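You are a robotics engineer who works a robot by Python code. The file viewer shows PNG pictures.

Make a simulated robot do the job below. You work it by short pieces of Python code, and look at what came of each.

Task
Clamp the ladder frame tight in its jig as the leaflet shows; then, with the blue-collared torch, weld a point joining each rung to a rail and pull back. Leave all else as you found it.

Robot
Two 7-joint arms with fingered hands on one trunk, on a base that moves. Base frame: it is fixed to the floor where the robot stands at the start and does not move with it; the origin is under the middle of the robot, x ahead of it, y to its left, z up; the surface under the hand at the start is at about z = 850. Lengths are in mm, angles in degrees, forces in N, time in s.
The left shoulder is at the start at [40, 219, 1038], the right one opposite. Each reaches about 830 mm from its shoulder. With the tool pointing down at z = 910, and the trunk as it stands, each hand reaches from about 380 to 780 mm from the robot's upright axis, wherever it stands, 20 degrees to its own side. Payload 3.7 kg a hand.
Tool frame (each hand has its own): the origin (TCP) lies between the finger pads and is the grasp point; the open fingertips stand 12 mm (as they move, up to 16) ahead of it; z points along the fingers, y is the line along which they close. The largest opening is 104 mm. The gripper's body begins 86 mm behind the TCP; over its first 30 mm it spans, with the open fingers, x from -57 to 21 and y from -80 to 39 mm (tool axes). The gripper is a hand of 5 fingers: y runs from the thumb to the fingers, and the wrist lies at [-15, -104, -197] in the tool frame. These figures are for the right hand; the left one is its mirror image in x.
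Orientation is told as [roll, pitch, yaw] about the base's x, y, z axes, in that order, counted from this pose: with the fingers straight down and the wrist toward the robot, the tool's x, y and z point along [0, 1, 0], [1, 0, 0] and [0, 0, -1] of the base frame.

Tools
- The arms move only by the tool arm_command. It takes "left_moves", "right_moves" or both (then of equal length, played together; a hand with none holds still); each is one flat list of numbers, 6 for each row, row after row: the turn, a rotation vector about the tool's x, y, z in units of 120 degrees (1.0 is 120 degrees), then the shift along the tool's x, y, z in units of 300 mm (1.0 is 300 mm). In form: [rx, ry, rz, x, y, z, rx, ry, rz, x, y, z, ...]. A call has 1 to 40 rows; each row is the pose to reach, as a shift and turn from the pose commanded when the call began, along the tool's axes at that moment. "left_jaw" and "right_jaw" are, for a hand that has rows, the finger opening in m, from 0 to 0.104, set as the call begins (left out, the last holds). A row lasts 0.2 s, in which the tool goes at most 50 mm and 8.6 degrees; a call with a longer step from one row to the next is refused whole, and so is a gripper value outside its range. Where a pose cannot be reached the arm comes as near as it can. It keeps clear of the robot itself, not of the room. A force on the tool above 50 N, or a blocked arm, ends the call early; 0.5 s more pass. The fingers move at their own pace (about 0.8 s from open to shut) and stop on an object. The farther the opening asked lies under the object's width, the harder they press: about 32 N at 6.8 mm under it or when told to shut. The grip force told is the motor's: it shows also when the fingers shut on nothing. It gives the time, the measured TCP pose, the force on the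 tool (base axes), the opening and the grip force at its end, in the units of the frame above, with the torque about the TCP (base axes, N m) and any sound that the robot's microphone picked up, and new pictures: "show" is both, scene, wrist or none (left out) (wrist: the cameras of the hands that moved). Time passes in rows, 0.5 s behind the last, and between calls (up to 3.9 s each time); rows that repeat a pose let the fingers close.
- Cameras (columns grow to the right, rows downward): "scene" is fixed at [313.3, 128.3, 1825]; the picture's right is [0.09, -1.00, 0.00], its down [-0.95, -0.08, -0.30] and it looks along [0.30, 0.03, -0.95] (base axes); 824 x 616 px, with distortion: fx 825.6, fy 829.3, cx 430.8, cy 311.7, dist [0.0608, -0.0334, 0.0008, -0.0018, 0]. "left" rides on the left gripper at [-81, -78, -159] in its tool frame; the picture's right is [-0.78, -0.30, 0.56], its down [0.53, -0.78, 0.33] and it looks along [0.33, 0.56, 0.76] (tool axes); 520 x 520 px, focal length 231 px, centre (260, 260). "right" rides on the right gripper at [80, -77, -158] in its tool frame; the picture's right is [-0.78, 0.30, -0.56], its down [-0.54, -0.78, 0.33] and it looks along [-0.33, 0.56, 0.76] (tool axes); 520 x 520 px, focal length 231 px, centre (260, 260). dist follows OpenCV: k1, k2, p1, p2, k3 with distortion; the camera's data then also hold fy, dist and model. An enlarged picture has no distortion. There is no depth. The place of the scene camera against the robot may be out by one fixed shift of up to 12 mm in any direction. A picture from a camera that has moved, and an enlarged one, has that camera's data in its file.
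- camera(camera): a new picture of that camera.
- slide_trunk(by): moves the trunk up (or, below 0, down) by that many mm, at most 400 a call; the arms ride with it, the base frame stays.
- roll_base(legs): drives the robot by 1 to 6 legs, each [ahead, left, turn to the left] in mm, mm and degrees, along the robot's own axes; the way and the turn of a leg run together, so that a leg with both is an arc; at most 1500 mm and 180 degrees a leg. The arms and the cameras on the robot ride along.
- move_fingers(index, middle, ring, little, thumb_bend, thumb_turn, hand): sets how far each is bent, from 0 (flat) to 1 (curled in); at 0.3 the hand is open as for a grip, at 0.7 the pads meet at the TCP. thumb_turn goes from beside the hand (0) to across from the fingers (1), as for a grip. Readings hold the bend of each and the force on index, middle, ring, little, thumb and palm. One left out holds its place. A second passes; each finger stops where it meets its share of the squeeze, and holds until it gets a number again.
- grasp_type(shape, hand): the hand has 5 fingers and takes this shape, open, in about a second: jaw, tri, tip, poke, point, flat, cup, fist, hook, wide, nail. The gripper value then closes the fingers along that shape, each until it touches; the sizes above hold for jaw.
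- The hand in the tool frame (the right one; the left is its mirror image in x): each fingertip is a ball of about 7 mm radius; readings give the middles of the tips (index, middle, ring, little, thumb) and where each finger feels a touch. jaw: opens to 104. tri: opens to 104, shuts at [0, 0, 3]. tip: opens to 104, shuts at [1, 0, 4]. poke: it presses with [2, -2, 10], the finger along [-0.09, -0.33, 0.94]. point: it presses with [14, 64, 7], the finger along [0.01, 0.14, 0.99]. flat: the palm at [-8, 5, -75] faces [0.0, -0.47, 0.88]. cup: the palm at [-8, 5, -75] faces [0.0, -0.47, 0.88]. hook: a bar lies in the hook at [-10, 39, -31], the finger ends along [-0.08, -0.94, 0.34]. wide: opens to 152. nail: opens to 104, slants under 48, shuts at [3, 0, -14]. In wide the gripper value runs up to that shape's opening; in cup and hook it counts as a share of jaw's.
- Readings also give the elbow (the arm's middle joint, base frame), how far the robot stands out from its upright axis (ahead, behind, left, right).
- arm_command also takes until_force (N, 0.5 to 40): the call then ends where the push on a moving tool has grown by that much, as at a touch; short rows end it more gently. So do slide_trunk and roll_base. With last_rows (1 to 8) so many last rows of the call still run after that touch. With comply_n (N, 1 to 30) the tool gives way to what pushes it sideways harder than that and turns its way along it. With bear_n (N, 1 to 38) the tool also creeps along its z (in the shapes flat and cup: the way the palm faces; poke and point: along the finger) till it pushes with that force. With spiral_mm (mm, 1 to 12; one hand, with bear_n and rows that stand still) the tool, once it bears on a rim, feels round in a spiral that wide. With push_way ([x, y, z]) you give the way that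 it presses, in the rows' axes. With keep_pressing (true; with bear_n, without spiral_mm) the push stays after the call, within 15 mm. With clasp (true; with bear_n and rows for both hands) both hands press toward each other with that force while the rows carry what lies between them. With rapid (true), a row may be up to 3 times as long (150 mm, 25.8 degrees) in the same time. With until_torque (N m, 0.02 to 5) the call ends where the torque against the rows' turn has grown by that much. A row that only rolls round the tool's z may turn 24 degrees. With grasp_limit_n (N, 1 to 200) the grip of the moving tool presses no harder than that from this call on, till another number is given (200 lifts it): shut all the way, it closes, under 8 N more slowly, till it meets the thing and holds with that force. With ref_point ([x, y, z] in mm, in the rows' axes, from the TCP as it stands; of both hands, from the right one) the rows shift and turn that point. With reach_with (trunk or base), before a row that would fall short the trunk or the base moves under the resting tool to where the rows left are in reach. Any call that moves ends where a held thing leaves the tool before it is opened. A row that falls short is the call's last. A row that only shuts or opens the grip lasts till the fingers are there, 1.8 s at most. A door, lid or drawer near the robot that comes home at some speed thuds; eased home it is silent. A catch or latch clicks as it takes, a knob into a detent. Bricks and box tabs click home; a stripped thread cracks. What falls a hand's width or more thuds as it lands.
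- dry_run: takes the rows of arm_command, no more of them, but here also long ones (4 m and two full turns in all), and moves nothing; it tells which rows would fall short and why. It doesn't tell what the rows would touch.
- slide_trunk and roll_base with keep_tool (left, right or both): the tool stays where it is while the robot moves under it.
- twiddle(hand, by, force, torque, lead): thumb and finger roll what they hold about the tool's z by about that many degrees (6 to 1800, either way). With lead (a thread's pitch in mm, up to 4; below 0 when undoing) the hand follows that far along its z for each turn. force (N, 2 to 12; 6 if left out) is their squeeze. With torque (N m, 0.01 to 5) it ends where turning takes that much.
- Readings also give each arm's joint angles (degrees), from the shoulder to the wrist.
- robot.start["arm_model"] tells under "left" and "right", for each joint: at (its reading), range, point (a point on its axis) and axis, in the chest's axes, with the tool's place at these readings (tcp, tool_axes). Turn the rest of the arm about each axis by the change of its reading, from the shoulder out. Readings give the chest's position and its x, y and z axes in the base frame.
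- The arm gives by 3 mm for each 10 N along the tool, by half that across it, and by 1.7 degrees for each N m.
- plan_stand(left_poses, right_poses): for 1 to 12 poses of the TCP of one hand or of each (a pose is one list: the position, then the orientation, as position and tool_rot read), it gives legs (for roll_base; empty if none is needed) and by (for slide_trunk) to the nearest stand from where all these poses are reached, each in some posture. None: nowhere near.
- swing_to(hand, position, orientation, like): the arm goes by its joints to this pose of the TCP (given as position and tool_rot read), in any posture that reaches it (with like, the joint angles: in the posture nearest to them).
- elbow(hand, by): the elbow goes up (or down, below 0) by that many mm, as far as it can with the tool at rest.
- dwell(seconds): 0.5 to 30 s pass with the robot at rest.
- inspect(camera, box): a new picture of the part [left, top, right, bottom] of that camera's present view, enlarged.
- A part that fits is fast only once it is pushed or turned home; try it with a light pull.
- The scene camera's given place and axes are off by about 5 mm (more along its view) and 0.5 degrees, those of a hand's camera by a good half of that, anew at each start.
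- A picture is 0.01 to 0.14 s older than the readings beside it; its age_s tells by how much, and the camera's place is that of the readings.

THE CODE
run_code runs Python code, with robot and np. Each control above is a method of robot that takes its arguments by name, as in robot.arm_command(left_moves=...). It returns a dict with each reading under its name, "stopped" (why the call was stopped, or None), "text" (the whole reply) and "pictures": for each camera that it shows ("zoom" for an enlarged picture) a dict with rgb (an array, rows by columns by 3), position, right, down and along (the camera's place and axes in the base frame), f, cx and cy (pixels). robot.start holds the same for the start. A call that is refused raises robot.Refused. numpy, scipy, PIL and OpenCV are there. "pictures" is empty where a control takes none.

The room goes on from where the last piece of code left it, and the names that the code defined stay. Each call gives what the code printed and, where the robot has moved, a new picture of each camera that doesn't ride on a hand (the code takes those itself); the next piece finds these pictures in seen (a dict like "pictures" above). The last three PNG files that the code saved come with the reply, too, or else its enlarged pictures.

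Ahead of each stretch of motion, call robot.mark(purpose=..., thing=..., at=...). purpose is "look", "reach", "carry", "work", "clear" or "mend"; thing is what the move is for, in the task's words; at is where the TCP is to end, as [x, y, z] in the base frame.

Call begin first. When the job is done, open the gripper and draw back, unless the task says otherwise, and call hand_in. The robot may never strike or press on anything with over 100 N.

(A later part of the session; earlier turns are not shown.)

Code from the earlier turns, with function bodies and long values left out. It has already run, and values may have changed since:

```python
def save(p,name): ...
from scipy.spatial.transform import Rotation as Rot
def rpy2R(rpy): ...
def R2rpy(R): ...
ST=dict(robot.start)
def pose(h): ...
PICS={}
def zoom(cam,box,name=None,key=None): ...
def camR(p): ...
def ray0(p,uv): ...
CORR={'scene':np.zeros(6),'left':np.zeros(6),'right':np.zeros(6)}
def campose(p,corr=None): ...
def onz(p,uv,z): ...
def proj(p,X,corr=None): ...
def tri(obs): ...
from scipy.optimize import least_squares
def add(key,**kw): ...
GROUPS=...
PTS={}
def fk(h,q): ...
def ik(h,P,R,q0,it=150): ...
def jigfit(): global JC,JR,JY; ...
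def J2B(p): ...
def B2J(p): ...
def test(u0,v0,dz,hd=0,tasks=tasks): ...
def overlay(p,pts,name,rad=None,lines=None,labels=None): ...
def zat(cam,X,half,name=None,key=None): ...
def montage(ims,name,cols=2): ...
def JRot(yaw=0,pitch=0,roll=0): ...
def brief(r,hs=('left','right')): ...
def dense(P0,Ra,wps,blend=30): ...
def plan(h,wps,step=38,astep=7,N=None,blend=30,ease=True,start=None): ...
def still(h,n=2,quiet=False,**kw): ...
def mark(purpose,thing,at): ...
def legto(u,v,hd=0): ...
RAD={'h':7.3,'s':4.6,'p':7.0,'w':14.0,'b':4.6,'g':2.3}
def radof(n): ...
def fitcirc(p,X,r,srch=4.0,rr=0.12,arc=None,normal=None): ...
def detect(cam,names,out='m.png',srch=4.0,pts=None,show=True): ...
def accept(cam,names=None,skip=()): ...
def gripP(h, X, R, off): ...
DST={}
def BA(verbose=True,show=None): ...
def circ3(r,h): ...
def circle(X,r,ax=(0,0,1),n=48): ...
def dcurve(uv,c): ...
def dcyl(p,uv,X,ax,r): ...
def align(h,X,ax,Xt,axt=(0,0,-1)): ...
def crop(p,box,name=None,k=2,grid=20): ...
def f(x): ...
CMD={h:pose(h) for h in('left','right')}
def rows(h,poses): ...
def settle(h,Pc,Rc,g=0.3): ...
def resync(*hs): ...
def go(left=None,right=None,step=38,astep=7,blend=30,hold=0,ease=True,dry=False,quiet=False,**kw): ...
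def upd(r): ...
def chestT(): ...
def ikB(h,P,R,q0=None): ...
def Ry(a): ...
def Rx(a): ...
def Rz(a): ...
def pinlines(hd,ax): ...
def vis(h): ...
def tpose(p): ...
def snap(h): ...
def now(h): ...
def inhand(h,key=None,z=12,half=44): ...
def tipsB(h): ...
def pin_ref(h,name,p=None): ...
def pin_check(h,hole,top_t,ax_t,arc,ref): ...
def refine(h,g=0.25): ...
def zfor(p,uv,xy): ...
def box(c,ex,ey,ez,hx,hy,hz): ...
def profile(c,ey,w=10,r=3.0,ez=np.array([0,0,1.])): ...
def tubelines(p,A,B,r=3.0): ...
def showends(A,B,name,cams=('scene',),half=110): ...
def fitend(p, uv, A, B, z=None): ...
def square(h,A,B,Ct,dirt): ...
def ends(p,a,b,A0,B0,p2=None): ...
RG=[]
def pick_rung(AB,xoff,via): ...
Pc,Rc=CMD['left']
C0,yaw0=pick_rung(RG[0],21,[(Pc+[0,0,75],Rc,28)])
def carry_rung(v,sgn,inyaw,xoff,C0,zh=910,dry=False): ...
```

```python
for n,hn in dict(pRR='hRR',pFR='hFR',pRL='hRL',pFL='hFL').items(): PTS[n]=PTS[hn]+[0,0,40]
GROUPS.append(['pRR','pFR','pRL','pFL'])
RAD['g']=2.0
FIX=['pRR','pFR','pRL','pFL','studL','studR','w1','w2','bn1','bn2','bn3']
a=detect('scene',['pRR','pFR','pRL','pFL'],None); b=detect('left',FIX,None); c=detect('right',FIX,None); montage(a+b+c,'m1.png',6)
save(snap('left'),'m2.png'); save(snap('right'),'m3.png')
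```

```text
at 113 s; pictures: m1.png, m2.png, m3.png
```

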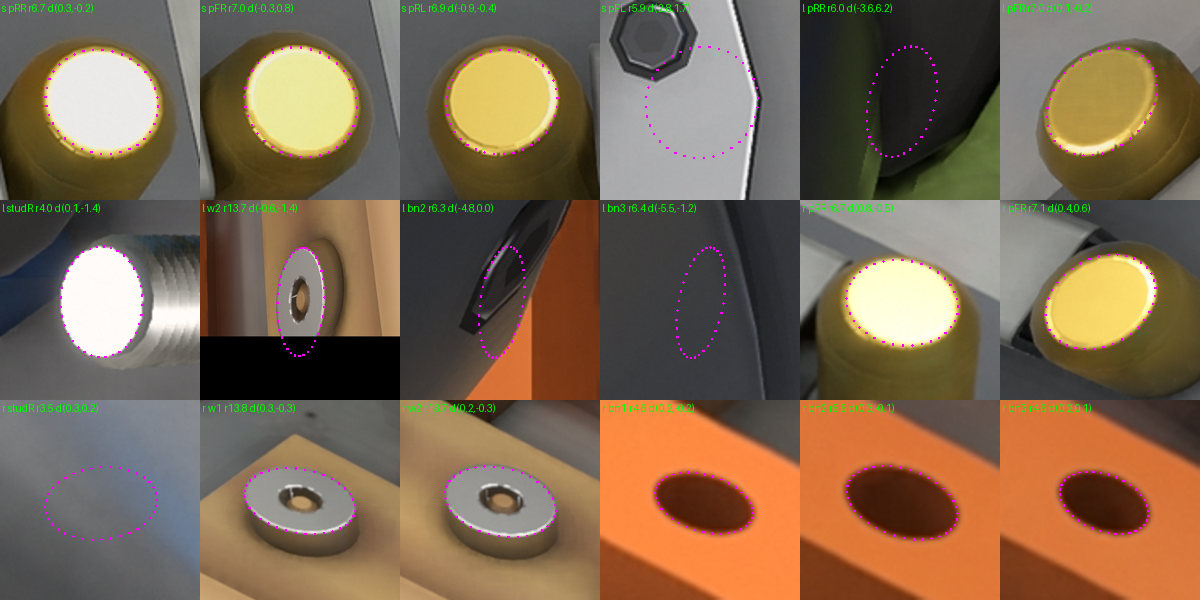

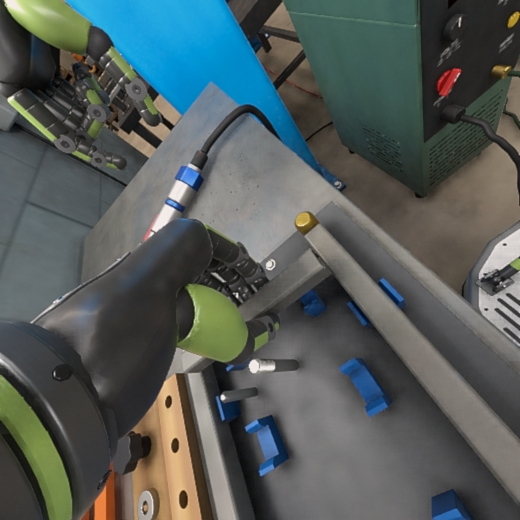

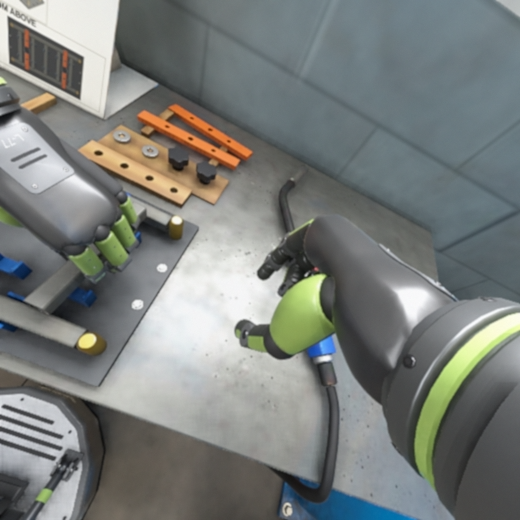

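```python
accept('scene',skip=['pFL']);accept('left',names=['pFR','studR']);accept('right',skip=['studR'])
BA(show=['pRR','pFR','studR','w1','bn2'])
_cp=campose
def campose(p,corr=None):
    c=(corr or CORR)[p.get('cam','scene')]
    if corr is None and p.get('cam','scene')!='scene':
        c=c+DST.get((p['cam'],)+tuple(float(v) for v in np.round(p['position'],1)),0)
    R=camR(p); return np.array(p['position'],float)+R@c[:3], R@Rot.from_rotvec(np.radians(c[3:])).as_matrix()
zoom('left',[400,0,520,130],'m2.png')
ps=showends(J2B([-79.4,-160.4,910]),J2B([79.4,-160.4,910]),'m1.png',('left','right'))
```

```text
jig [579.54  86.28   0.  ] 11.866170848968004 res 0.9553800553426584
bn2 [904.06  22.79 872.07] J [ 304.53 -128.87  872.07] [0.7  0.58 0.93]
pFR [ 534.4  -137.94  901.28] J [ -90.29 -210.15  901.28] [0.54 0.5  0.88]
pRR [ 711.74 -101.92  901.27] J [  90.68 -211.37  901.27] [0.56 0.49 0.89]
studR [604.1  -31.18 925.31] J [  -0.11 -120.    925.31] [0.49 0.42 0.76]
w1 [812.93 104.57 863.68] J [232.16 -30.1  863.68] [0.6  0.53 0.9 ]
{'scene': array([-1.57,  6.16, -8.61,  0.06,  0.47, -0.43]), 'left': array([-0.12, -2.73,  2.03, -0.28, -0.16, -0.15]), 'right': array([  0.52,   1.51, -10.18,  -0.24,  -0.28,   0.11])} cost 44.63761100429042
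('right', 621.5, -35.7, 1070.3) dJ [ 0.15 -0.82  0.8 ] [-0.02 -0.03 -0.06]
('right', 670.1, 67.2, 1078.0) dJ [-0.01  1.    1.39] [-0.03  0.    0.04]
('right', 620.5, -10.7, 979.1) dJ [ 0.04  0.55 -0.67] [ 0.03  0.   -0.01]
('right', 604.3, -26.2, 1027.9) dJ [ 0.09 -0.05  0.05] [-0. -0.  0.]
('right', 479.7, -243.3, 1062.4) dJ [-0.08 -0.15  0.1 ] [0.01 0.   0.01]
('left', 662.7, 6.0, 1079.1) dJ [0.53 0.22 0.79] [-0.   -0.05  0.  ]
('left', 504.5, -1.4, 1071.0) dJ [-0.07  0.54  0.17] [0.01 0.   0.  ]
('right', 547.2, -231.5, 1182.7) dJ [-0.48 -0.11  0.17] [0.01 0.   0.  ]
rms 0.44160421350631135 []
at 113 s; pictures: m2.png, m1.png
```

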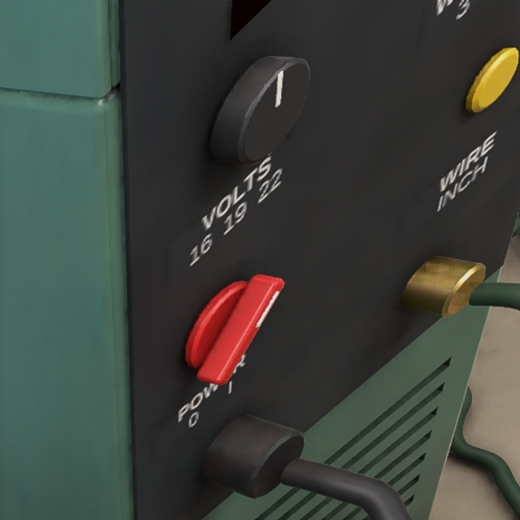

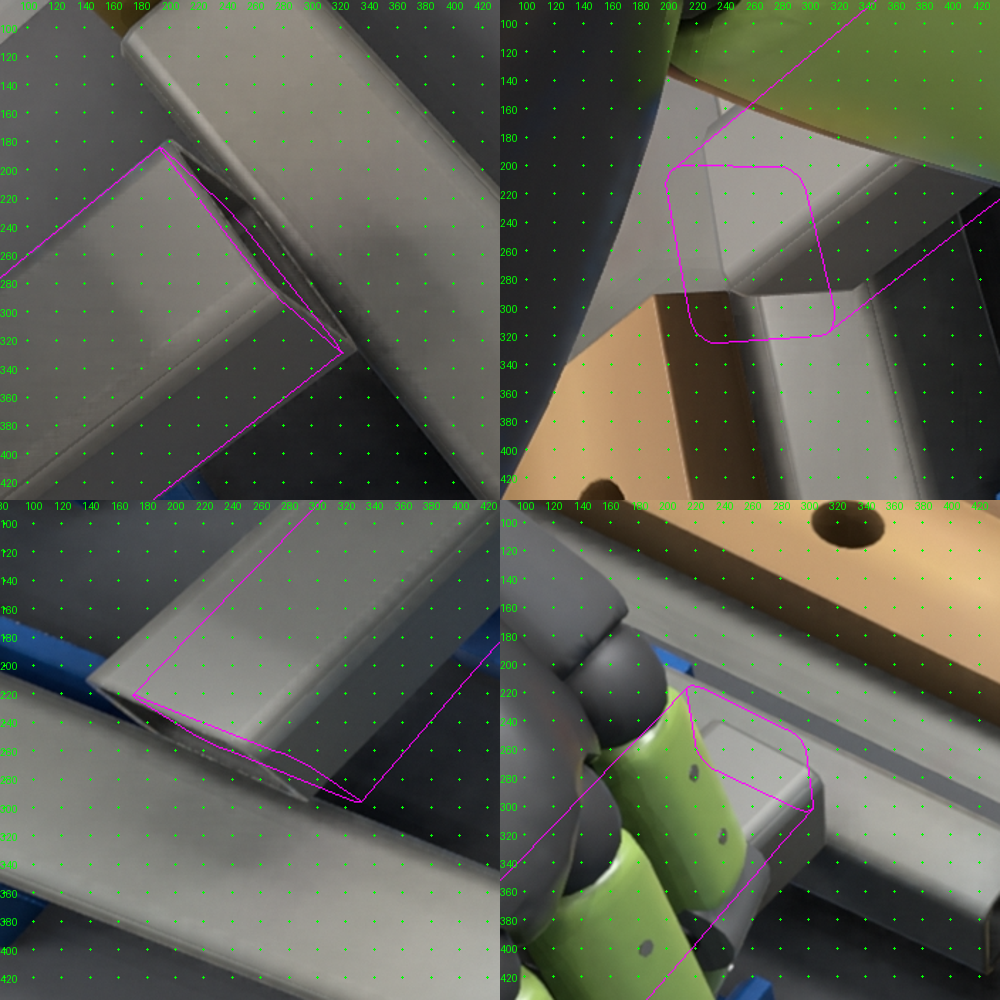

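```python
def silends(p,A,B):
    ey=B-A; a=np.array(profile(A,ey)); o,_=campose(p); n=np.cross(A-o,ey); ang=((a-o)@n)/np.linalg.norm(np.cross(a-o,ey),axis=1)
    return proj(p,a[[ang.argmin(),ang.argmax()]])
def fittube(A0,B0,obs,Lh=79.4,sz=6):
    C0=(A0+B0)/2; d0=(B0-A0)/np.linalg.norm(B0-A0); s_=np.cross([0,0,1],d0)
    def AB(x):
        d=d0+s_*x[3]/Lh+np.array([0,0,x[4]/Lh]); d/=np.linalg.norm(d); return C0+x[:3]-Lh*d,C0+x[:3]+Lh*d
    def f(x):
        A,B=AB(x); res=[]
        for p,e,uv in obs:
            q=silends(p,A,B) if e==0 else silends(p,B,A); r=q-uv; r=r[np.argmin(np.linalg.norm(r,axis=1))]
            res+=list(r/p['f']*np.linalg.norm(A-campose(p)[0])/(0.4 if p['cam']=='scene' else 0.6))
        return np.r_[res,x[2]/sz,x[4]/10]
    s=least_squares(f,np.zeros(5),diff_step=None,x_scale=1.0,method='trf',jac='3-point'); A,B=AB(s.x); print('fit',B2J(A),B2J(B),s.fun.round(1)); return A,B
A1,B1=fittube(J2B([-79.4,-160.4,910]),J2B([79.4,-160.4,910]),[(ps[0],0,(198,179)),(ps[0],0,(331,326)),(ps[1],1,(228,168)),(ps[1],1,(340,281)),(ps[2],0,(138,210)),(ps[2],0,(293,295)),(ps[3],1,(312,322))])
ps=showends(A1,B1,'m1.png',('scene','left','right'))
```

```text
fit [ -80.94 -157.83  914.53] [  77.49 -164.49  905.97] [ 0.1 -0.5  0.2  0.2 -0.5  1.4 -1.7  1.3 -0.7 -0.1  0.5  0.5  0.8  2.3  0.  -0.4]
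at 113 s; pictures: m1.png
```

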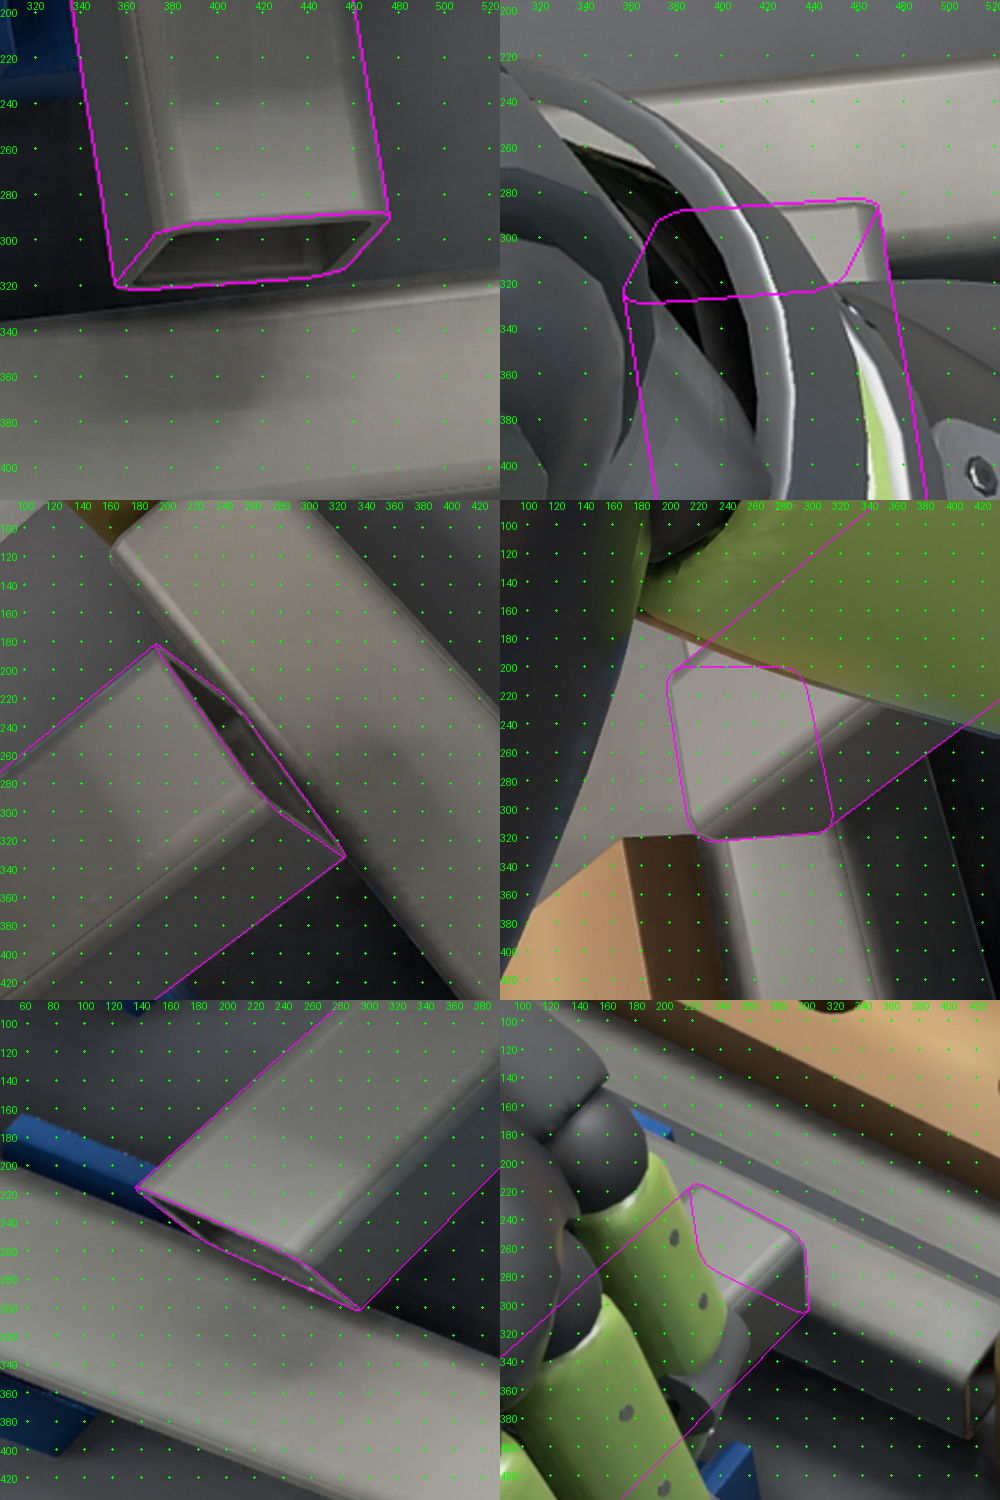

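```python
def level(h,A,B,Ct,dirt):
    Pc,Rc=CMD[h]; a=(B-A)/np.linalg.norm(B-A); v=np.cross(a,dirt); n=np.linalg.norm(v); Q=Rot.from_rotvec(v/max(n,1e-9)*np.arcsin(n)).as_matrix(); C=(A+B)/2
    print('turn',np.degrees(np.arcsin(n)).round(2),'shift',JR.T@(Ct-C)); return Ct+Q@(Pc-C),Q@Rc
T,Rn=level('left',A1,B1,J2B([0,-160.4,906]),JR[:,0])
go(left=[(T,Rn)],step=5,astep=1.6)
ps=showends(J2B([-79.4,-160.4,906]),J2B([79.4,-160.4,906]),'m1.png',('scene','right'))
```

```text
turn 3.92 shift [ 1.73  0.76 -4.25]
t 114.3 stopped: None
  left J [ -19.19 -158.73  908.9 ] rot [  3.1    0.5  -95.67] F [-1.02 -0.5  -1.4 ] T [ 0.02  0.03 -0.01] gap 16.6 grip 21.1 ff [9.5, 3.9, 3.6, 0.2, 16.9, 0.0] q [ 99.  -0. -87.  70. 112. -61. -29.]
  > left joints allow a turn about the tool's z of: [40.0, -100.0]
at 114 s; pictures: scene, m1.png
```

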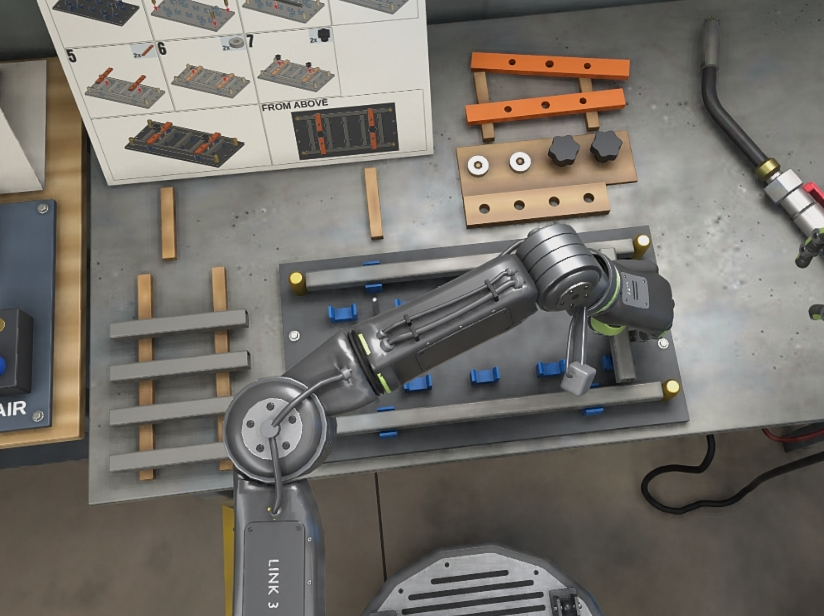

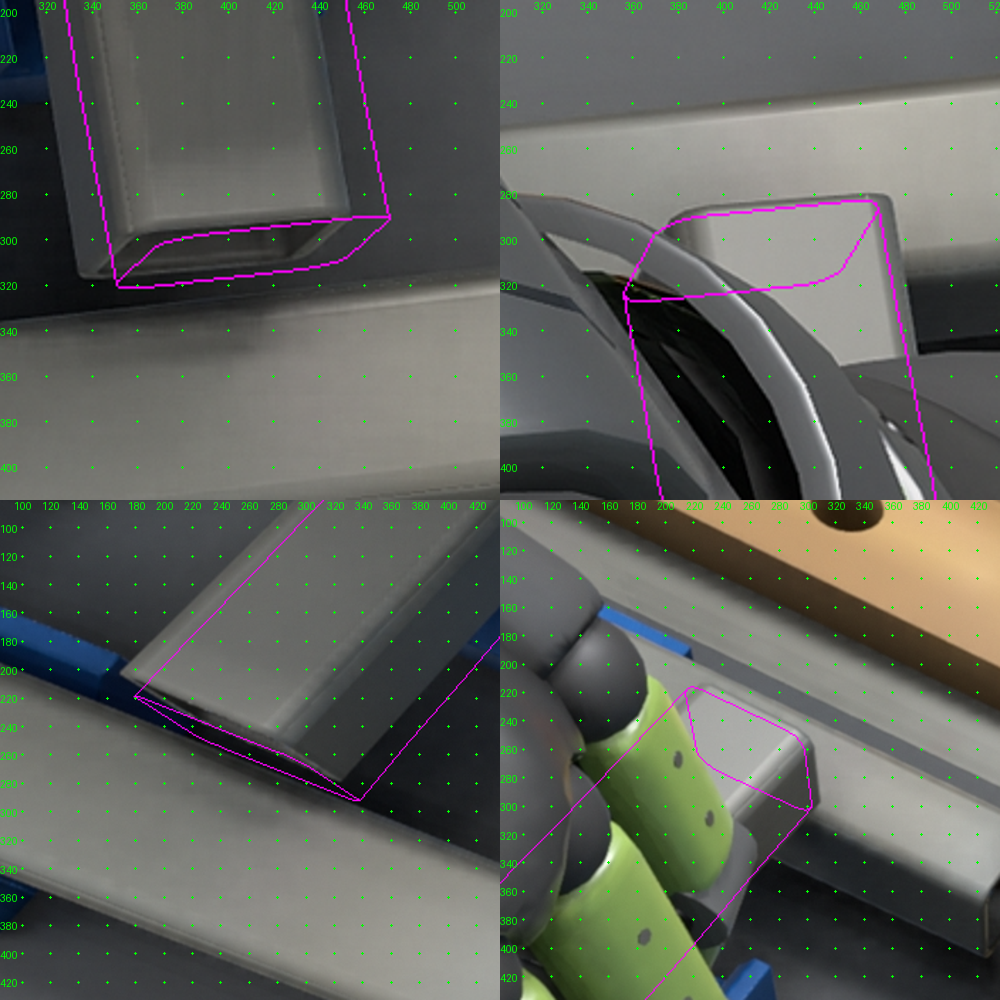

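```python
A1,B1=fittube(J2B([-79.4,-160.4,906]),J2B([79.4,-160.4,906]),[(ps[0],0,(334,315)),(ps[0],0,(453,288)),(ps[1],1,(474,283)),(ps[2],0,(168,203)),(ps[2],0,(324,278)),(ps[3],1,(308,298)),(ps[3],1,(224,212))])
def seat_rung(A1,B1,v):
    zc=(A1[2]+B1[2])/2
    T,Rn=level('left',A1,B1,J2B([0,v,zc-0.5]),JR[:,0])
    r=go(left=[(T,Rn,0.2),(T-[0,0,zc-883.2+3],Rn)],step=3.5,astep=0.8,ease=False,until_force=8)
    print(ST['left_touch'],B2J(now('left')[0]))
    return showends(J2B([-79.4,v,883.2]),J2B([79.4,v,883.2]),'m1.png',('scene','right'))
ps=seat_rung(A1,B1,-160.4)
```

```text
fit [ -78.15 -157.13  905.93] [  80.59 -161.35  906.73] [-0.2 -0.1  0.2  0.2 -0.5 -1.4 -0.4  0.1  0.1  0.8  0.4  0.3 -0.1  0.5  0.1  0. ]
turn 1.55 shift [-1.22 -1.16 -0.5 ]
t 116.8 stopped: None
  left J [ -21.14 -159.75  884.7 ] rot [  2.9    0.3  -94.07] F [-0.29  2.    6.2 ] T [-0.   -0.01 -0.03] gap 16.6 grip 21.0 ff [9.8, 4.0, 3.7, 0.1, 19.1, 0.0] q [ 97.   0. -89.  72. 109. -59. -27.]
  > left joints allow a turn about the tool's z of: [50.0, -100.0]
[[-7.1, 10.4, 4.6], [10.6, 8.7, 2.6], [26.5, 7.4, 0.0], None, [0.3, -10.8, 2.0]] [ -20.57 -161.29  884.81]
at 117 s; pictures: scene, m1.png
```

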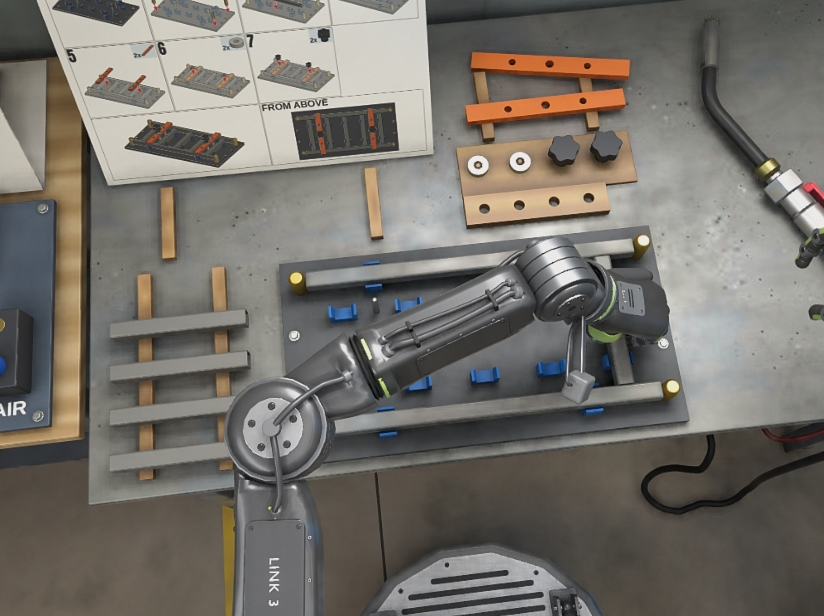

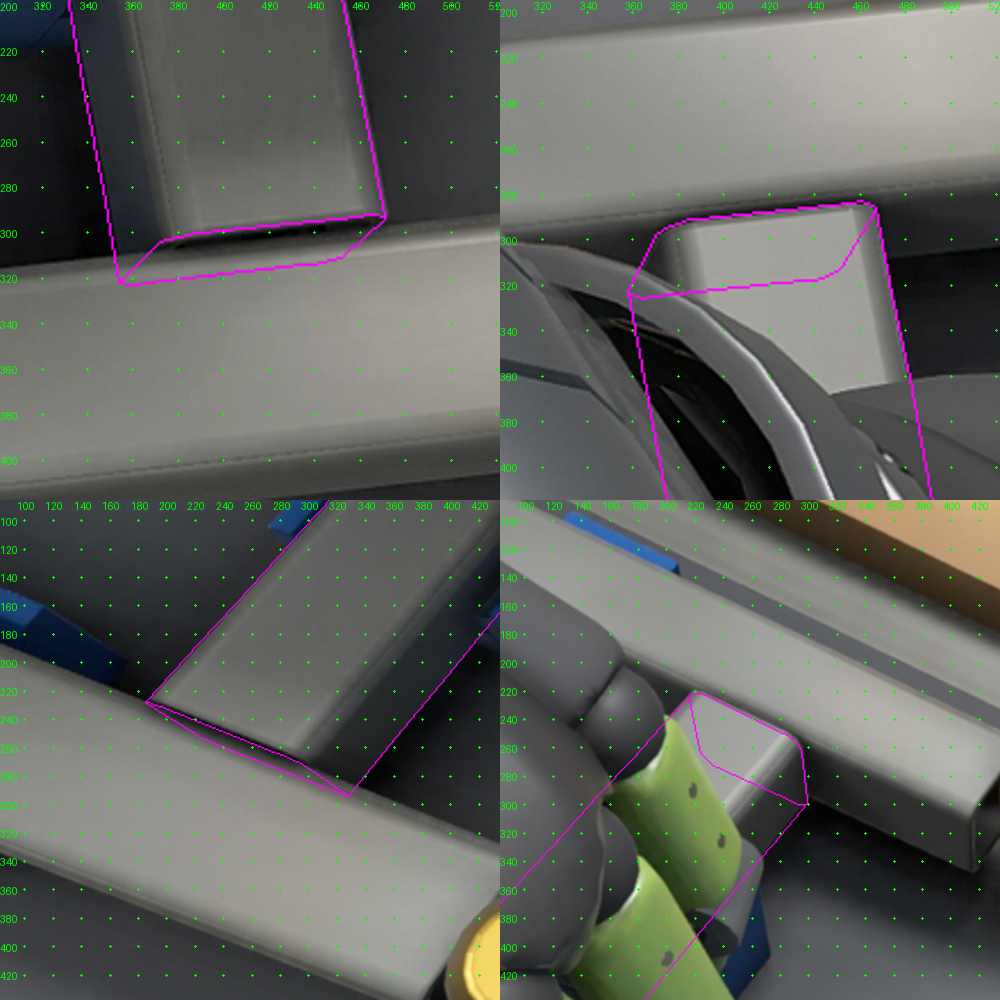

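```python
def release_rung():
    Pc,Rc=CMD['left']; mark('clear','rung',Pc+[0,0,70])
    still('left',1,left_jaw=0.031,quiet=True); refine('left'); Pc,Rc=CMD['left']
    return [(Pc+[0,0,82],Rc,30)]
def carry_rung(v,sgn,inyaw,xoff,roll=0,zh=909,dry=False,yoff=0.3):
    Pc,Rc=CMD['left']; R=JRot(sgn*90-inyaw,0,roll); T=gripP('left',J2B([0,v,zh]),R,[xoff,yoff-np.tan(np.radians(inyaw))*xoff,3.3+np.tan(np.radians(roll))*xoff])
    W=[(Pc+[0,0,88],Rc,35),(T+[0,0,48],R,24),(T,R)]
    if dry: return go(left=W,dry=True)
    mark('carry','rung',T-[0,0,zh-883])
    r=go(left=W,step=38,astep=8); print(ST['left_touch'])
    return showends(J2B([-79.4,v,zh]),J2B([79.4,v,zh]),'m1.png',('scene','left','right'))
via=release_rung()
pick_rung(RG[1],4,via)
ps=carry_rung(0,-1,4.5,4)
```

```text
t 125.2 stopped: None
  left J [ 55.44 351.12 875.2 ] rot [-0.1   0.3  -4.07] F [-0.53 -0.09  1.3 ] T [-0.03  0.01 -0.02] gap 13.5 grip 13.1 ff [11.3, 2.8, 2.9, 0.1, 16.9, 0.0] q [ 107.   68. -103.  102.   77.  -60.   35.]
  > left joints allow a turn about the tool's z of: [120.0, -160.0]
[[-6.0, 11.1, 3.7], [9.5, 8.8, 2.8], [26.5, 6.7, 0.0], None, [-0.9, -10.4, 3.5]]
t 129.8 stopped: None
  left J [ -2.88  -0.4  912.6 ] rot [ -0.2    0.1  -94.27] F [ 0.71 -0.05 -1.4 ] T [-0.04  0.02 -0.01] gap 14.6 grip 12.1 ff [7.8, 1.2, 1.4, 0.0, 10.3, 0.0] q [ 98.  24. -87.  85. 118. -67. -37.]
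  > left joints allow a turn about the tool's z of: [80.0, -210.0]
[[-7.0, 9.9, 3.4], [9.7, 8.1, 3.2], [27.1, 7.1, 0.3], None, [0.0, -10.8, 2.5]]
at 130 s; pictures: scene, m1.png
```

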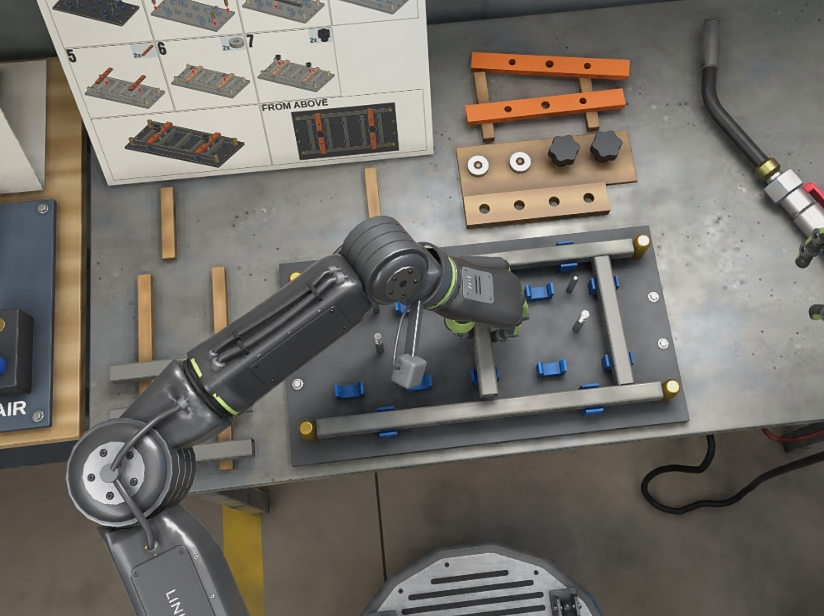

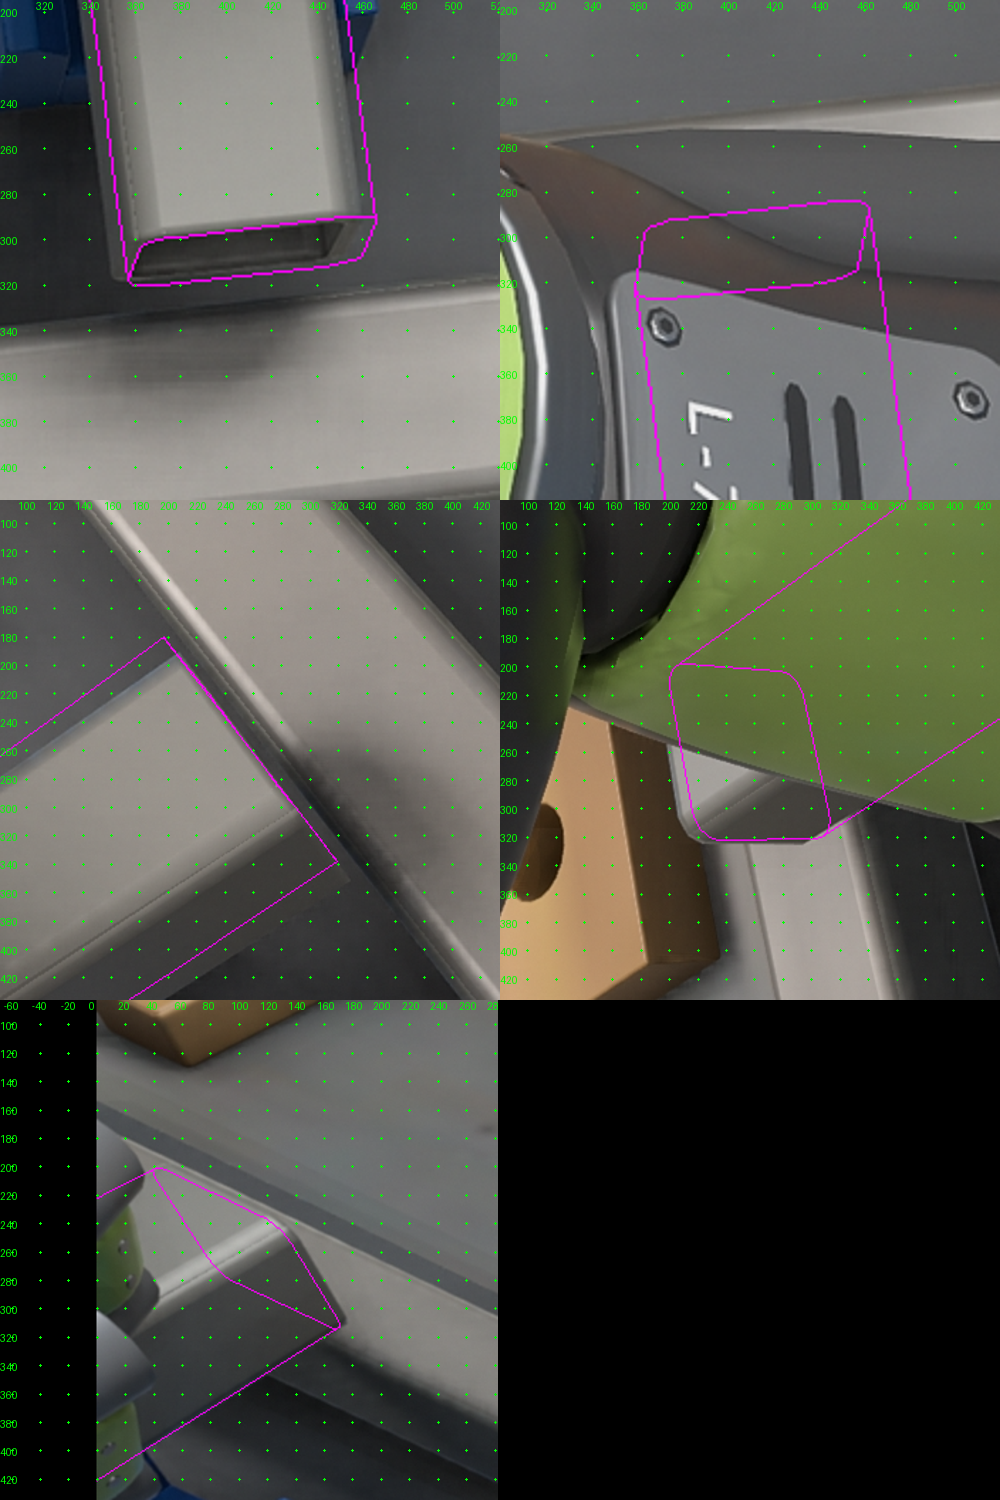

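```python
A1,B1=fittube(J2B([-79.4,0,909]),J2B([79.4,0,909]),[(ps[0],0,(350,317)),(ps[0],0,(460,290)),(ps[2],0,(206,192)),(ps[2],0,(326,351)),(ps[4],1,(175,310)),(ps[4],1,(50,198)),(ps[3],1,(299,321))],sz=2)
ps=seat_rung(A1,B1,0)
```

```text
fit [-78.62   1.28 907.96] [ 80.16  -1.03 909.84] [ 0.  -0.7 -0.3  0.7 -1.   0.4 -1.2  0.6  0.2  1.  -1.3  0.1 -0.3 -0.9 -0.1  0.1]
turn 1.07 shift [-0.77 -0.12 -0.5 ]
t 132.3 stopped: None
  left J [ -4.95  -0.99 885.7 ] rot [ -0.5    0.   -93.67] F [ 1.48 -0.72  4.6 ] T [-0.01  0.    0.03] gap 15.8 grip 16.9 ff [10.9, 1.9, 1.9, 0.0, 14.2, 0.0] q [ 96.  25. -89.  86. 117. -64. -37.]
  > left joints allow a turn about the tool's z of: [90.0, -220.0]
[[-7.1, 9.7, 3.9], [10.7, 7.9, 3.1], [27.7, 7.5, 0.3], None, [-0.5, -11.8, 3.4]] [ -4.43  -0.51 885.4 ]
at 132 s; pictures: scene, m1.png
```

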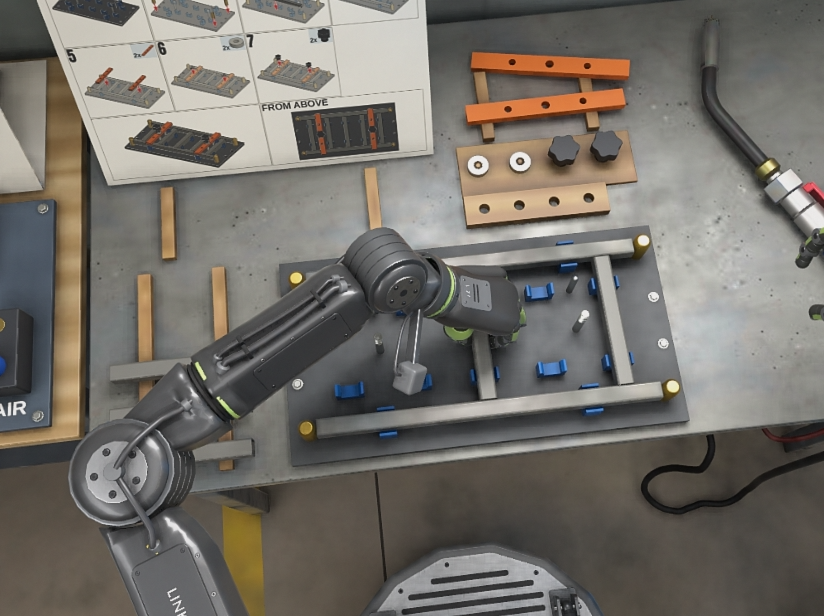

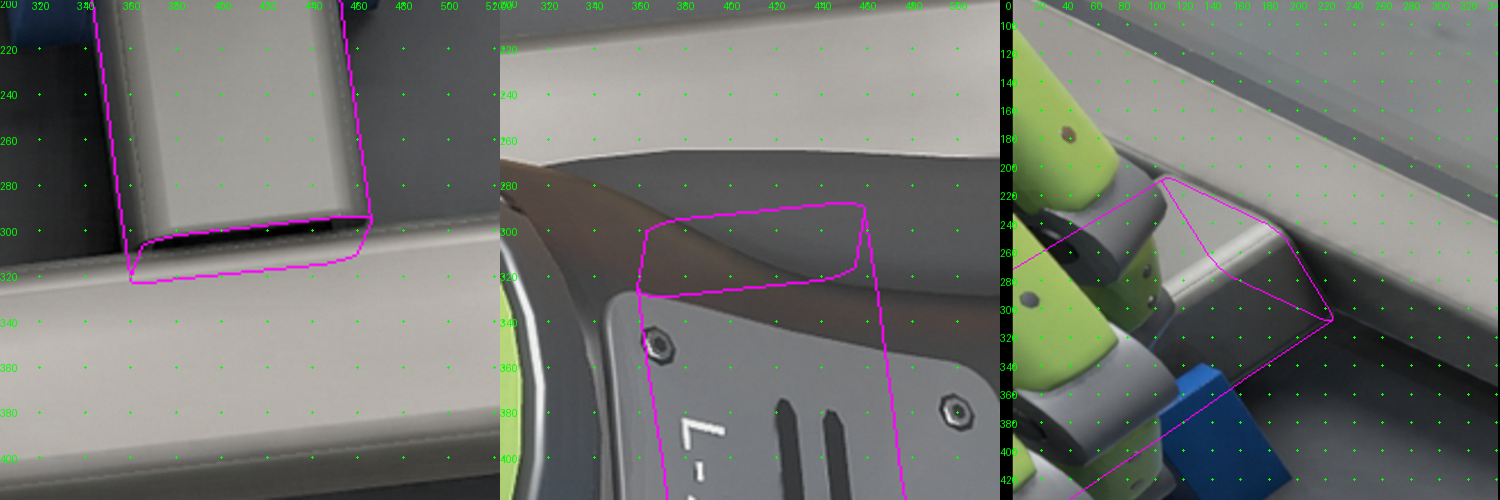

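```python
via=release_rung()
pick_rung(RG[2],21,via)
ps=carry_rung(80.1,-1,4.3,21,roll=3,yoff=0)
```

```text
t 140.8 stopped: None
  left J [  5.55 335.44 875.4 ] rot [-0.2   0.   -4.27] F [0.55 0.19 1.8 ] T [0.   0.   0.05] gap 14.8 grip 14.9 ff [7.2, 1.4, 1.4, 0.1, 9.8, 0.0] q [ 110.   74. -104.  115.   74.  -63.   42.]
  > left joints allow a turn about the tool's z of: [190.0, -150.0]
[[-6.7, 9.3, 4.0], [9.9, 8.4, 2.6], [26.8, 5.7, -0.2], None, [-0.6, -11.1, 3.5]]
t 145.2 stopped: None
  left J [-21.33  79.6  910.4 ] rot [  3.2    0.   -94.17] F [-0.36 -0.23 -1.9 ] T [-0.01  0.01  0.01] gap 15.0 grip 13.6 ff [7.9, 1.8, 1.9, 0.0, 11.3, 0.0] q [101.  40. -90.  97. 120. -65. -41.]
  > left joints allow a turn about the tool's z of: [140.0, -220.0]
[[-5.9, 10.2, 3.8], [10.9, 8.2, 2.7], [27.4, 6.8, 0.4], None, [1.5, -10.9, 3.3]]
at 145 s; pictures: scene, m1.png
```

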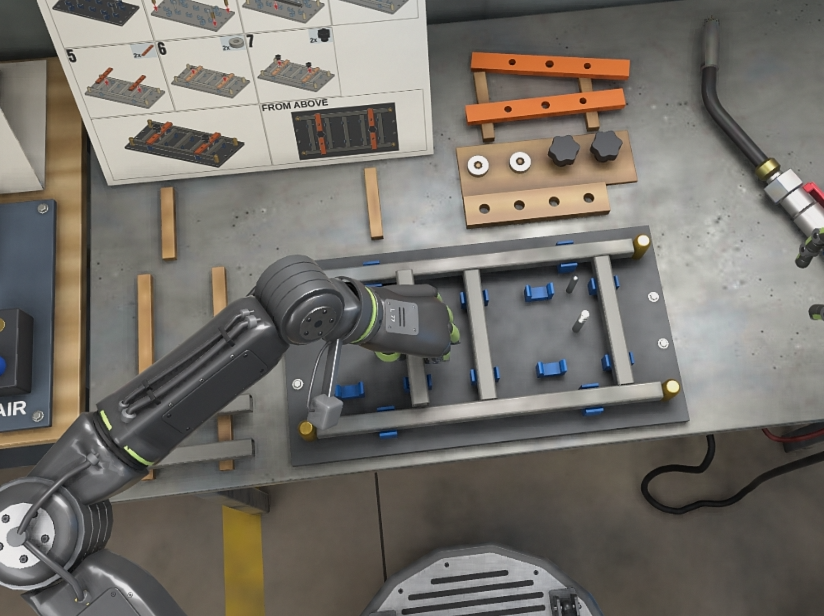

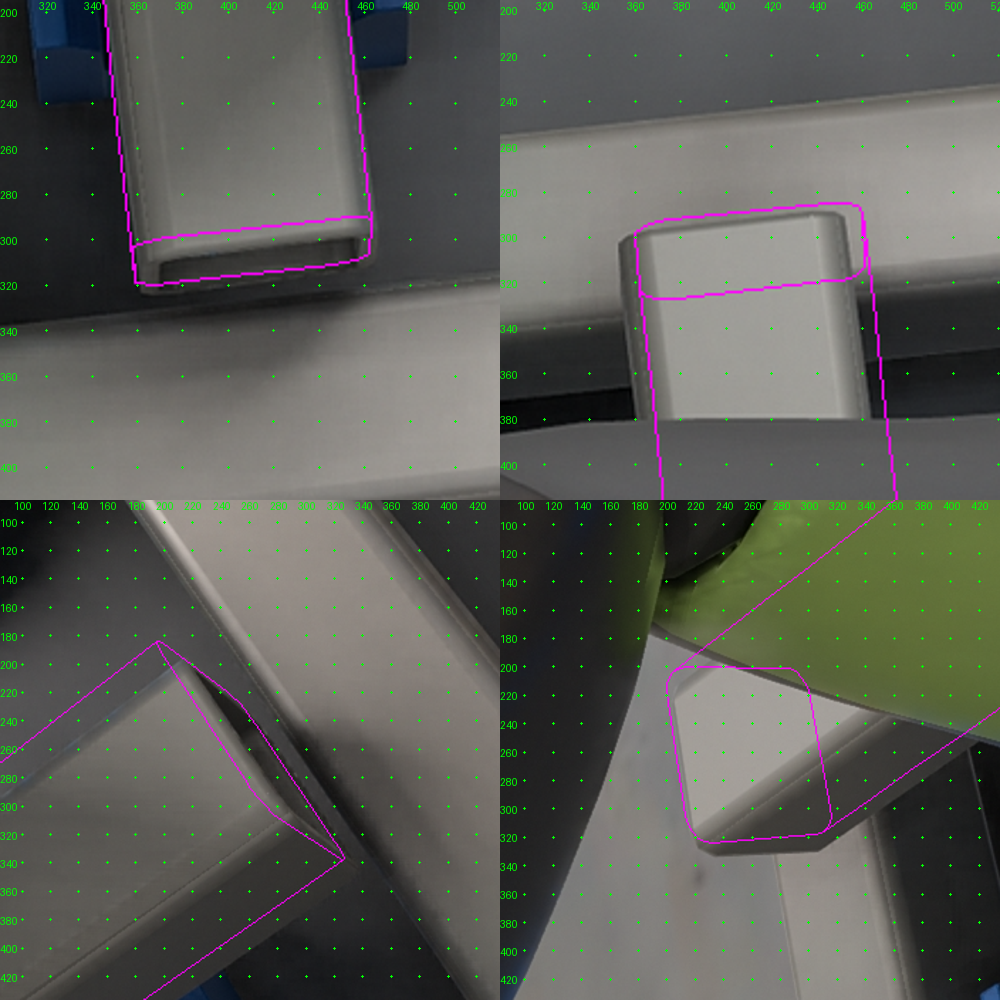

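```python
def shifted(p,e,A,B,sh):
    q=silends(p,A,B) if e==0 else silends(p,B,A); return [(p,e,tuple(x+sh)) for x in q]
A0,B0=J2B([-79.4,80.1,909]),J2B([79.4,80.1,909])
A1,B1=fittube(A0,B0,shifted(ps[0],0,A0,B0,(2,4))+shifted(ps[1],1,A0,B0,(-7,4))+[(ps[2],0,(212,197)),(ps[2],0,(337,350)),(ps[3],1,(209,213)),(ps[3],1,(310,329))],sz=2)
ps=seat_rung(A1,B1,80.1)
```

```text
fit [-79.42  79.84 904.4 ] [ 79.32  81.62 908.46] [-0.2  0.1 -0.4  0.5 -0.2 -0.8 -0.2 -1.1 -0.1 -0.6  0.3 -0.8  0.3 -0.1  0.8 -0.4 -1.3  0.2]
turn 1.6 shift [ 0.05 -0.63 -0.5 ]
t 147.5 stopped: None
  left J [-19.98  81.16 887.2 ] rot [  1.9   -0.1  -94.87] F [-0.8   0.07  3.1 ] T [0.02 0.03 0.01] gap 15.1 grip 14.3 ff [8.6, 1.8, 2.0, 0.2, 12.3, 0.1] q [ 98.  39. -90.  96. 119. -64. -43.]
  > left joints allow a turn about the tool's z of: [140.0, -220.0]
[[-6.0, 9.8, 4.1], [9.9, 8.2, 2.4], [27.0, 7.1, -0.5], None, [0.8, -11.2, 2.2]] [-20.53  79.86 886.62]
at 148 s; pictures: scene, m1.png
```

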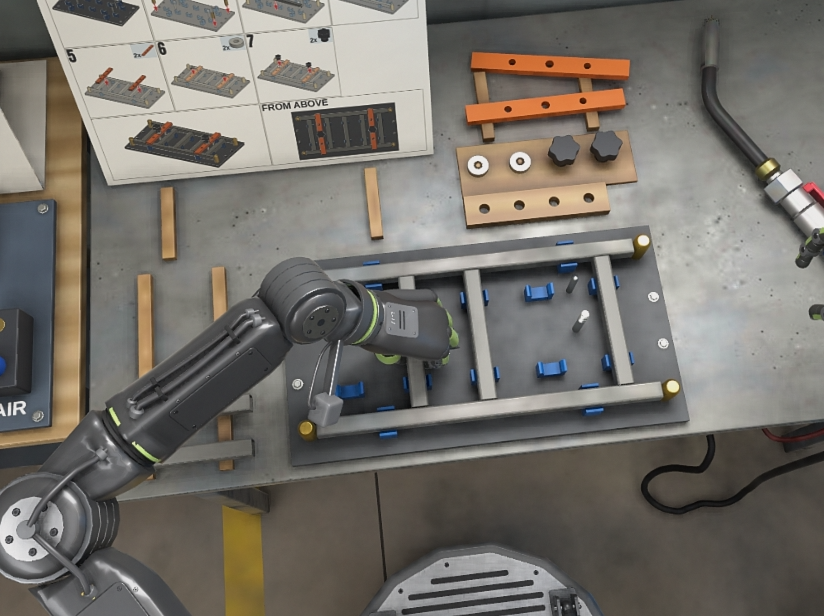

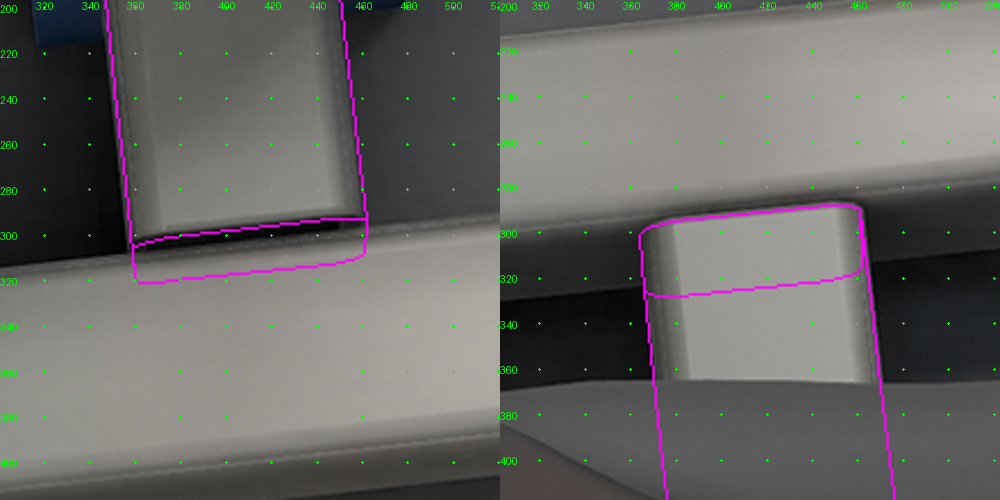

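```python
for u in(-48.4,-100.3): RG.append((J2B([u,434.6,871.5]),J2B([u,275.9,871.5])))
p=zoom('scene',[95,370,275,505]); overlay(p,[],'m2.png',lines=tubelines(p,*RG[3])+tubelines(p,*RG[4]))
via=release_rung()
pick_rung(RG[3],21,via)
carry_rung(160.5,1,4.3,21,roll=2,yoff=0,dry=True)
```

```text
t 155.9 stopped: None
  left J [-47.24 333.15 874.5 ] rot [ 0.    0.   -4.17] F [-0.06  0.22  0.2 ] T [-0.02 -0.02  0.03] gap 15.8 grip 21.5 ff [12.3, 4.0, 3.4, 0.1, 19.7, 0.1] q [ 110.   82. -102.  126.   72.  -67.   44.]
  > left joints allow a turn about the tool's z of: [200.0, -130.0]
[[-6.0, 10.7, 3.8], [11.8, 8.3, 3.4], [27.0, 6.3, 1.3], None, [0.2, -11.0, 2.2]]
19 rows; every row is in reach
left fingertips at the last pose, as now bent (base frame): [[571.0, 262.0, 908.0], [554.0, 259.0, 909.0], [538.0, 255.0, 912.0], [523.0, 253.0, 925.0], [570.0, 233.0, 910.0]]
at 156 s; pictures: scene, m2.png
```

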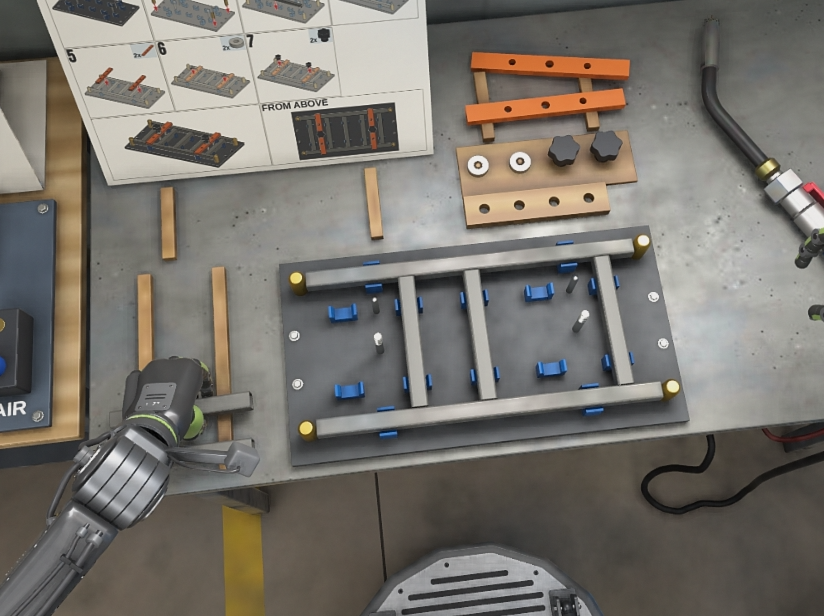

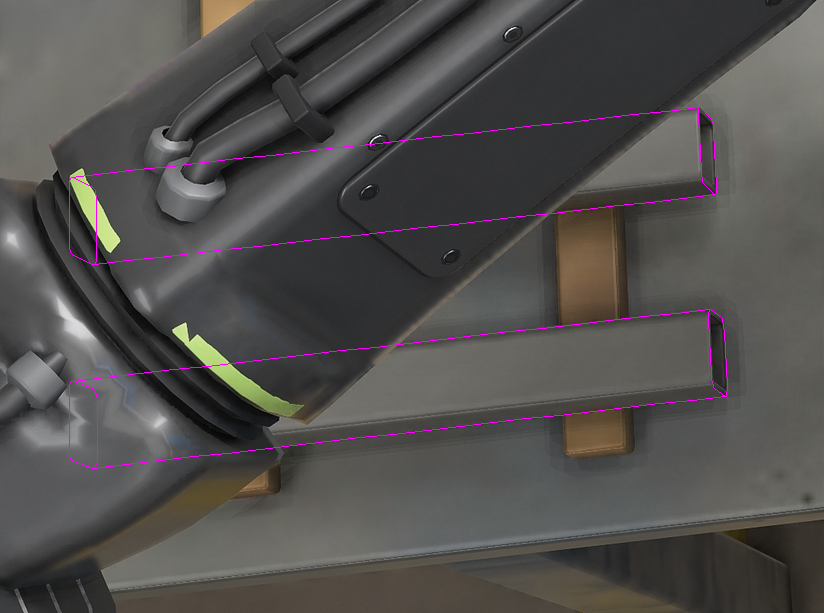

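```python
ps=carry_rung(160.5,1,4.3,21,roll=2,yoff=0,zh=910)
```

```text
t 160.1 stopped: stopped in row 17 (left hand): the held thing left the tool; the commanded pose is now the measured one
  left J [ 22.17 159.67 914.7 ] rot [ 1.9   0.   85.43] F [0.6 0.9 2.6] T [-0.03 -0.   -0.01] gap 11.9 grip 0.1 ff [0.0, 0.1, 0.0, 0.1, 2.2, 0.0] q [ 122.   13. -122.   84.  104. -104.  142.]
  > left joints allow a turn about the tool's z of: [280.0, -50.0]
  > stopped in row 17 (left hand): the held thing left the tool; the commanded pose is now the measured one
[None, None, None, None, [-3.3, -15.0, 12.1]]
at 160 s; pictures: scene, m1.png
```

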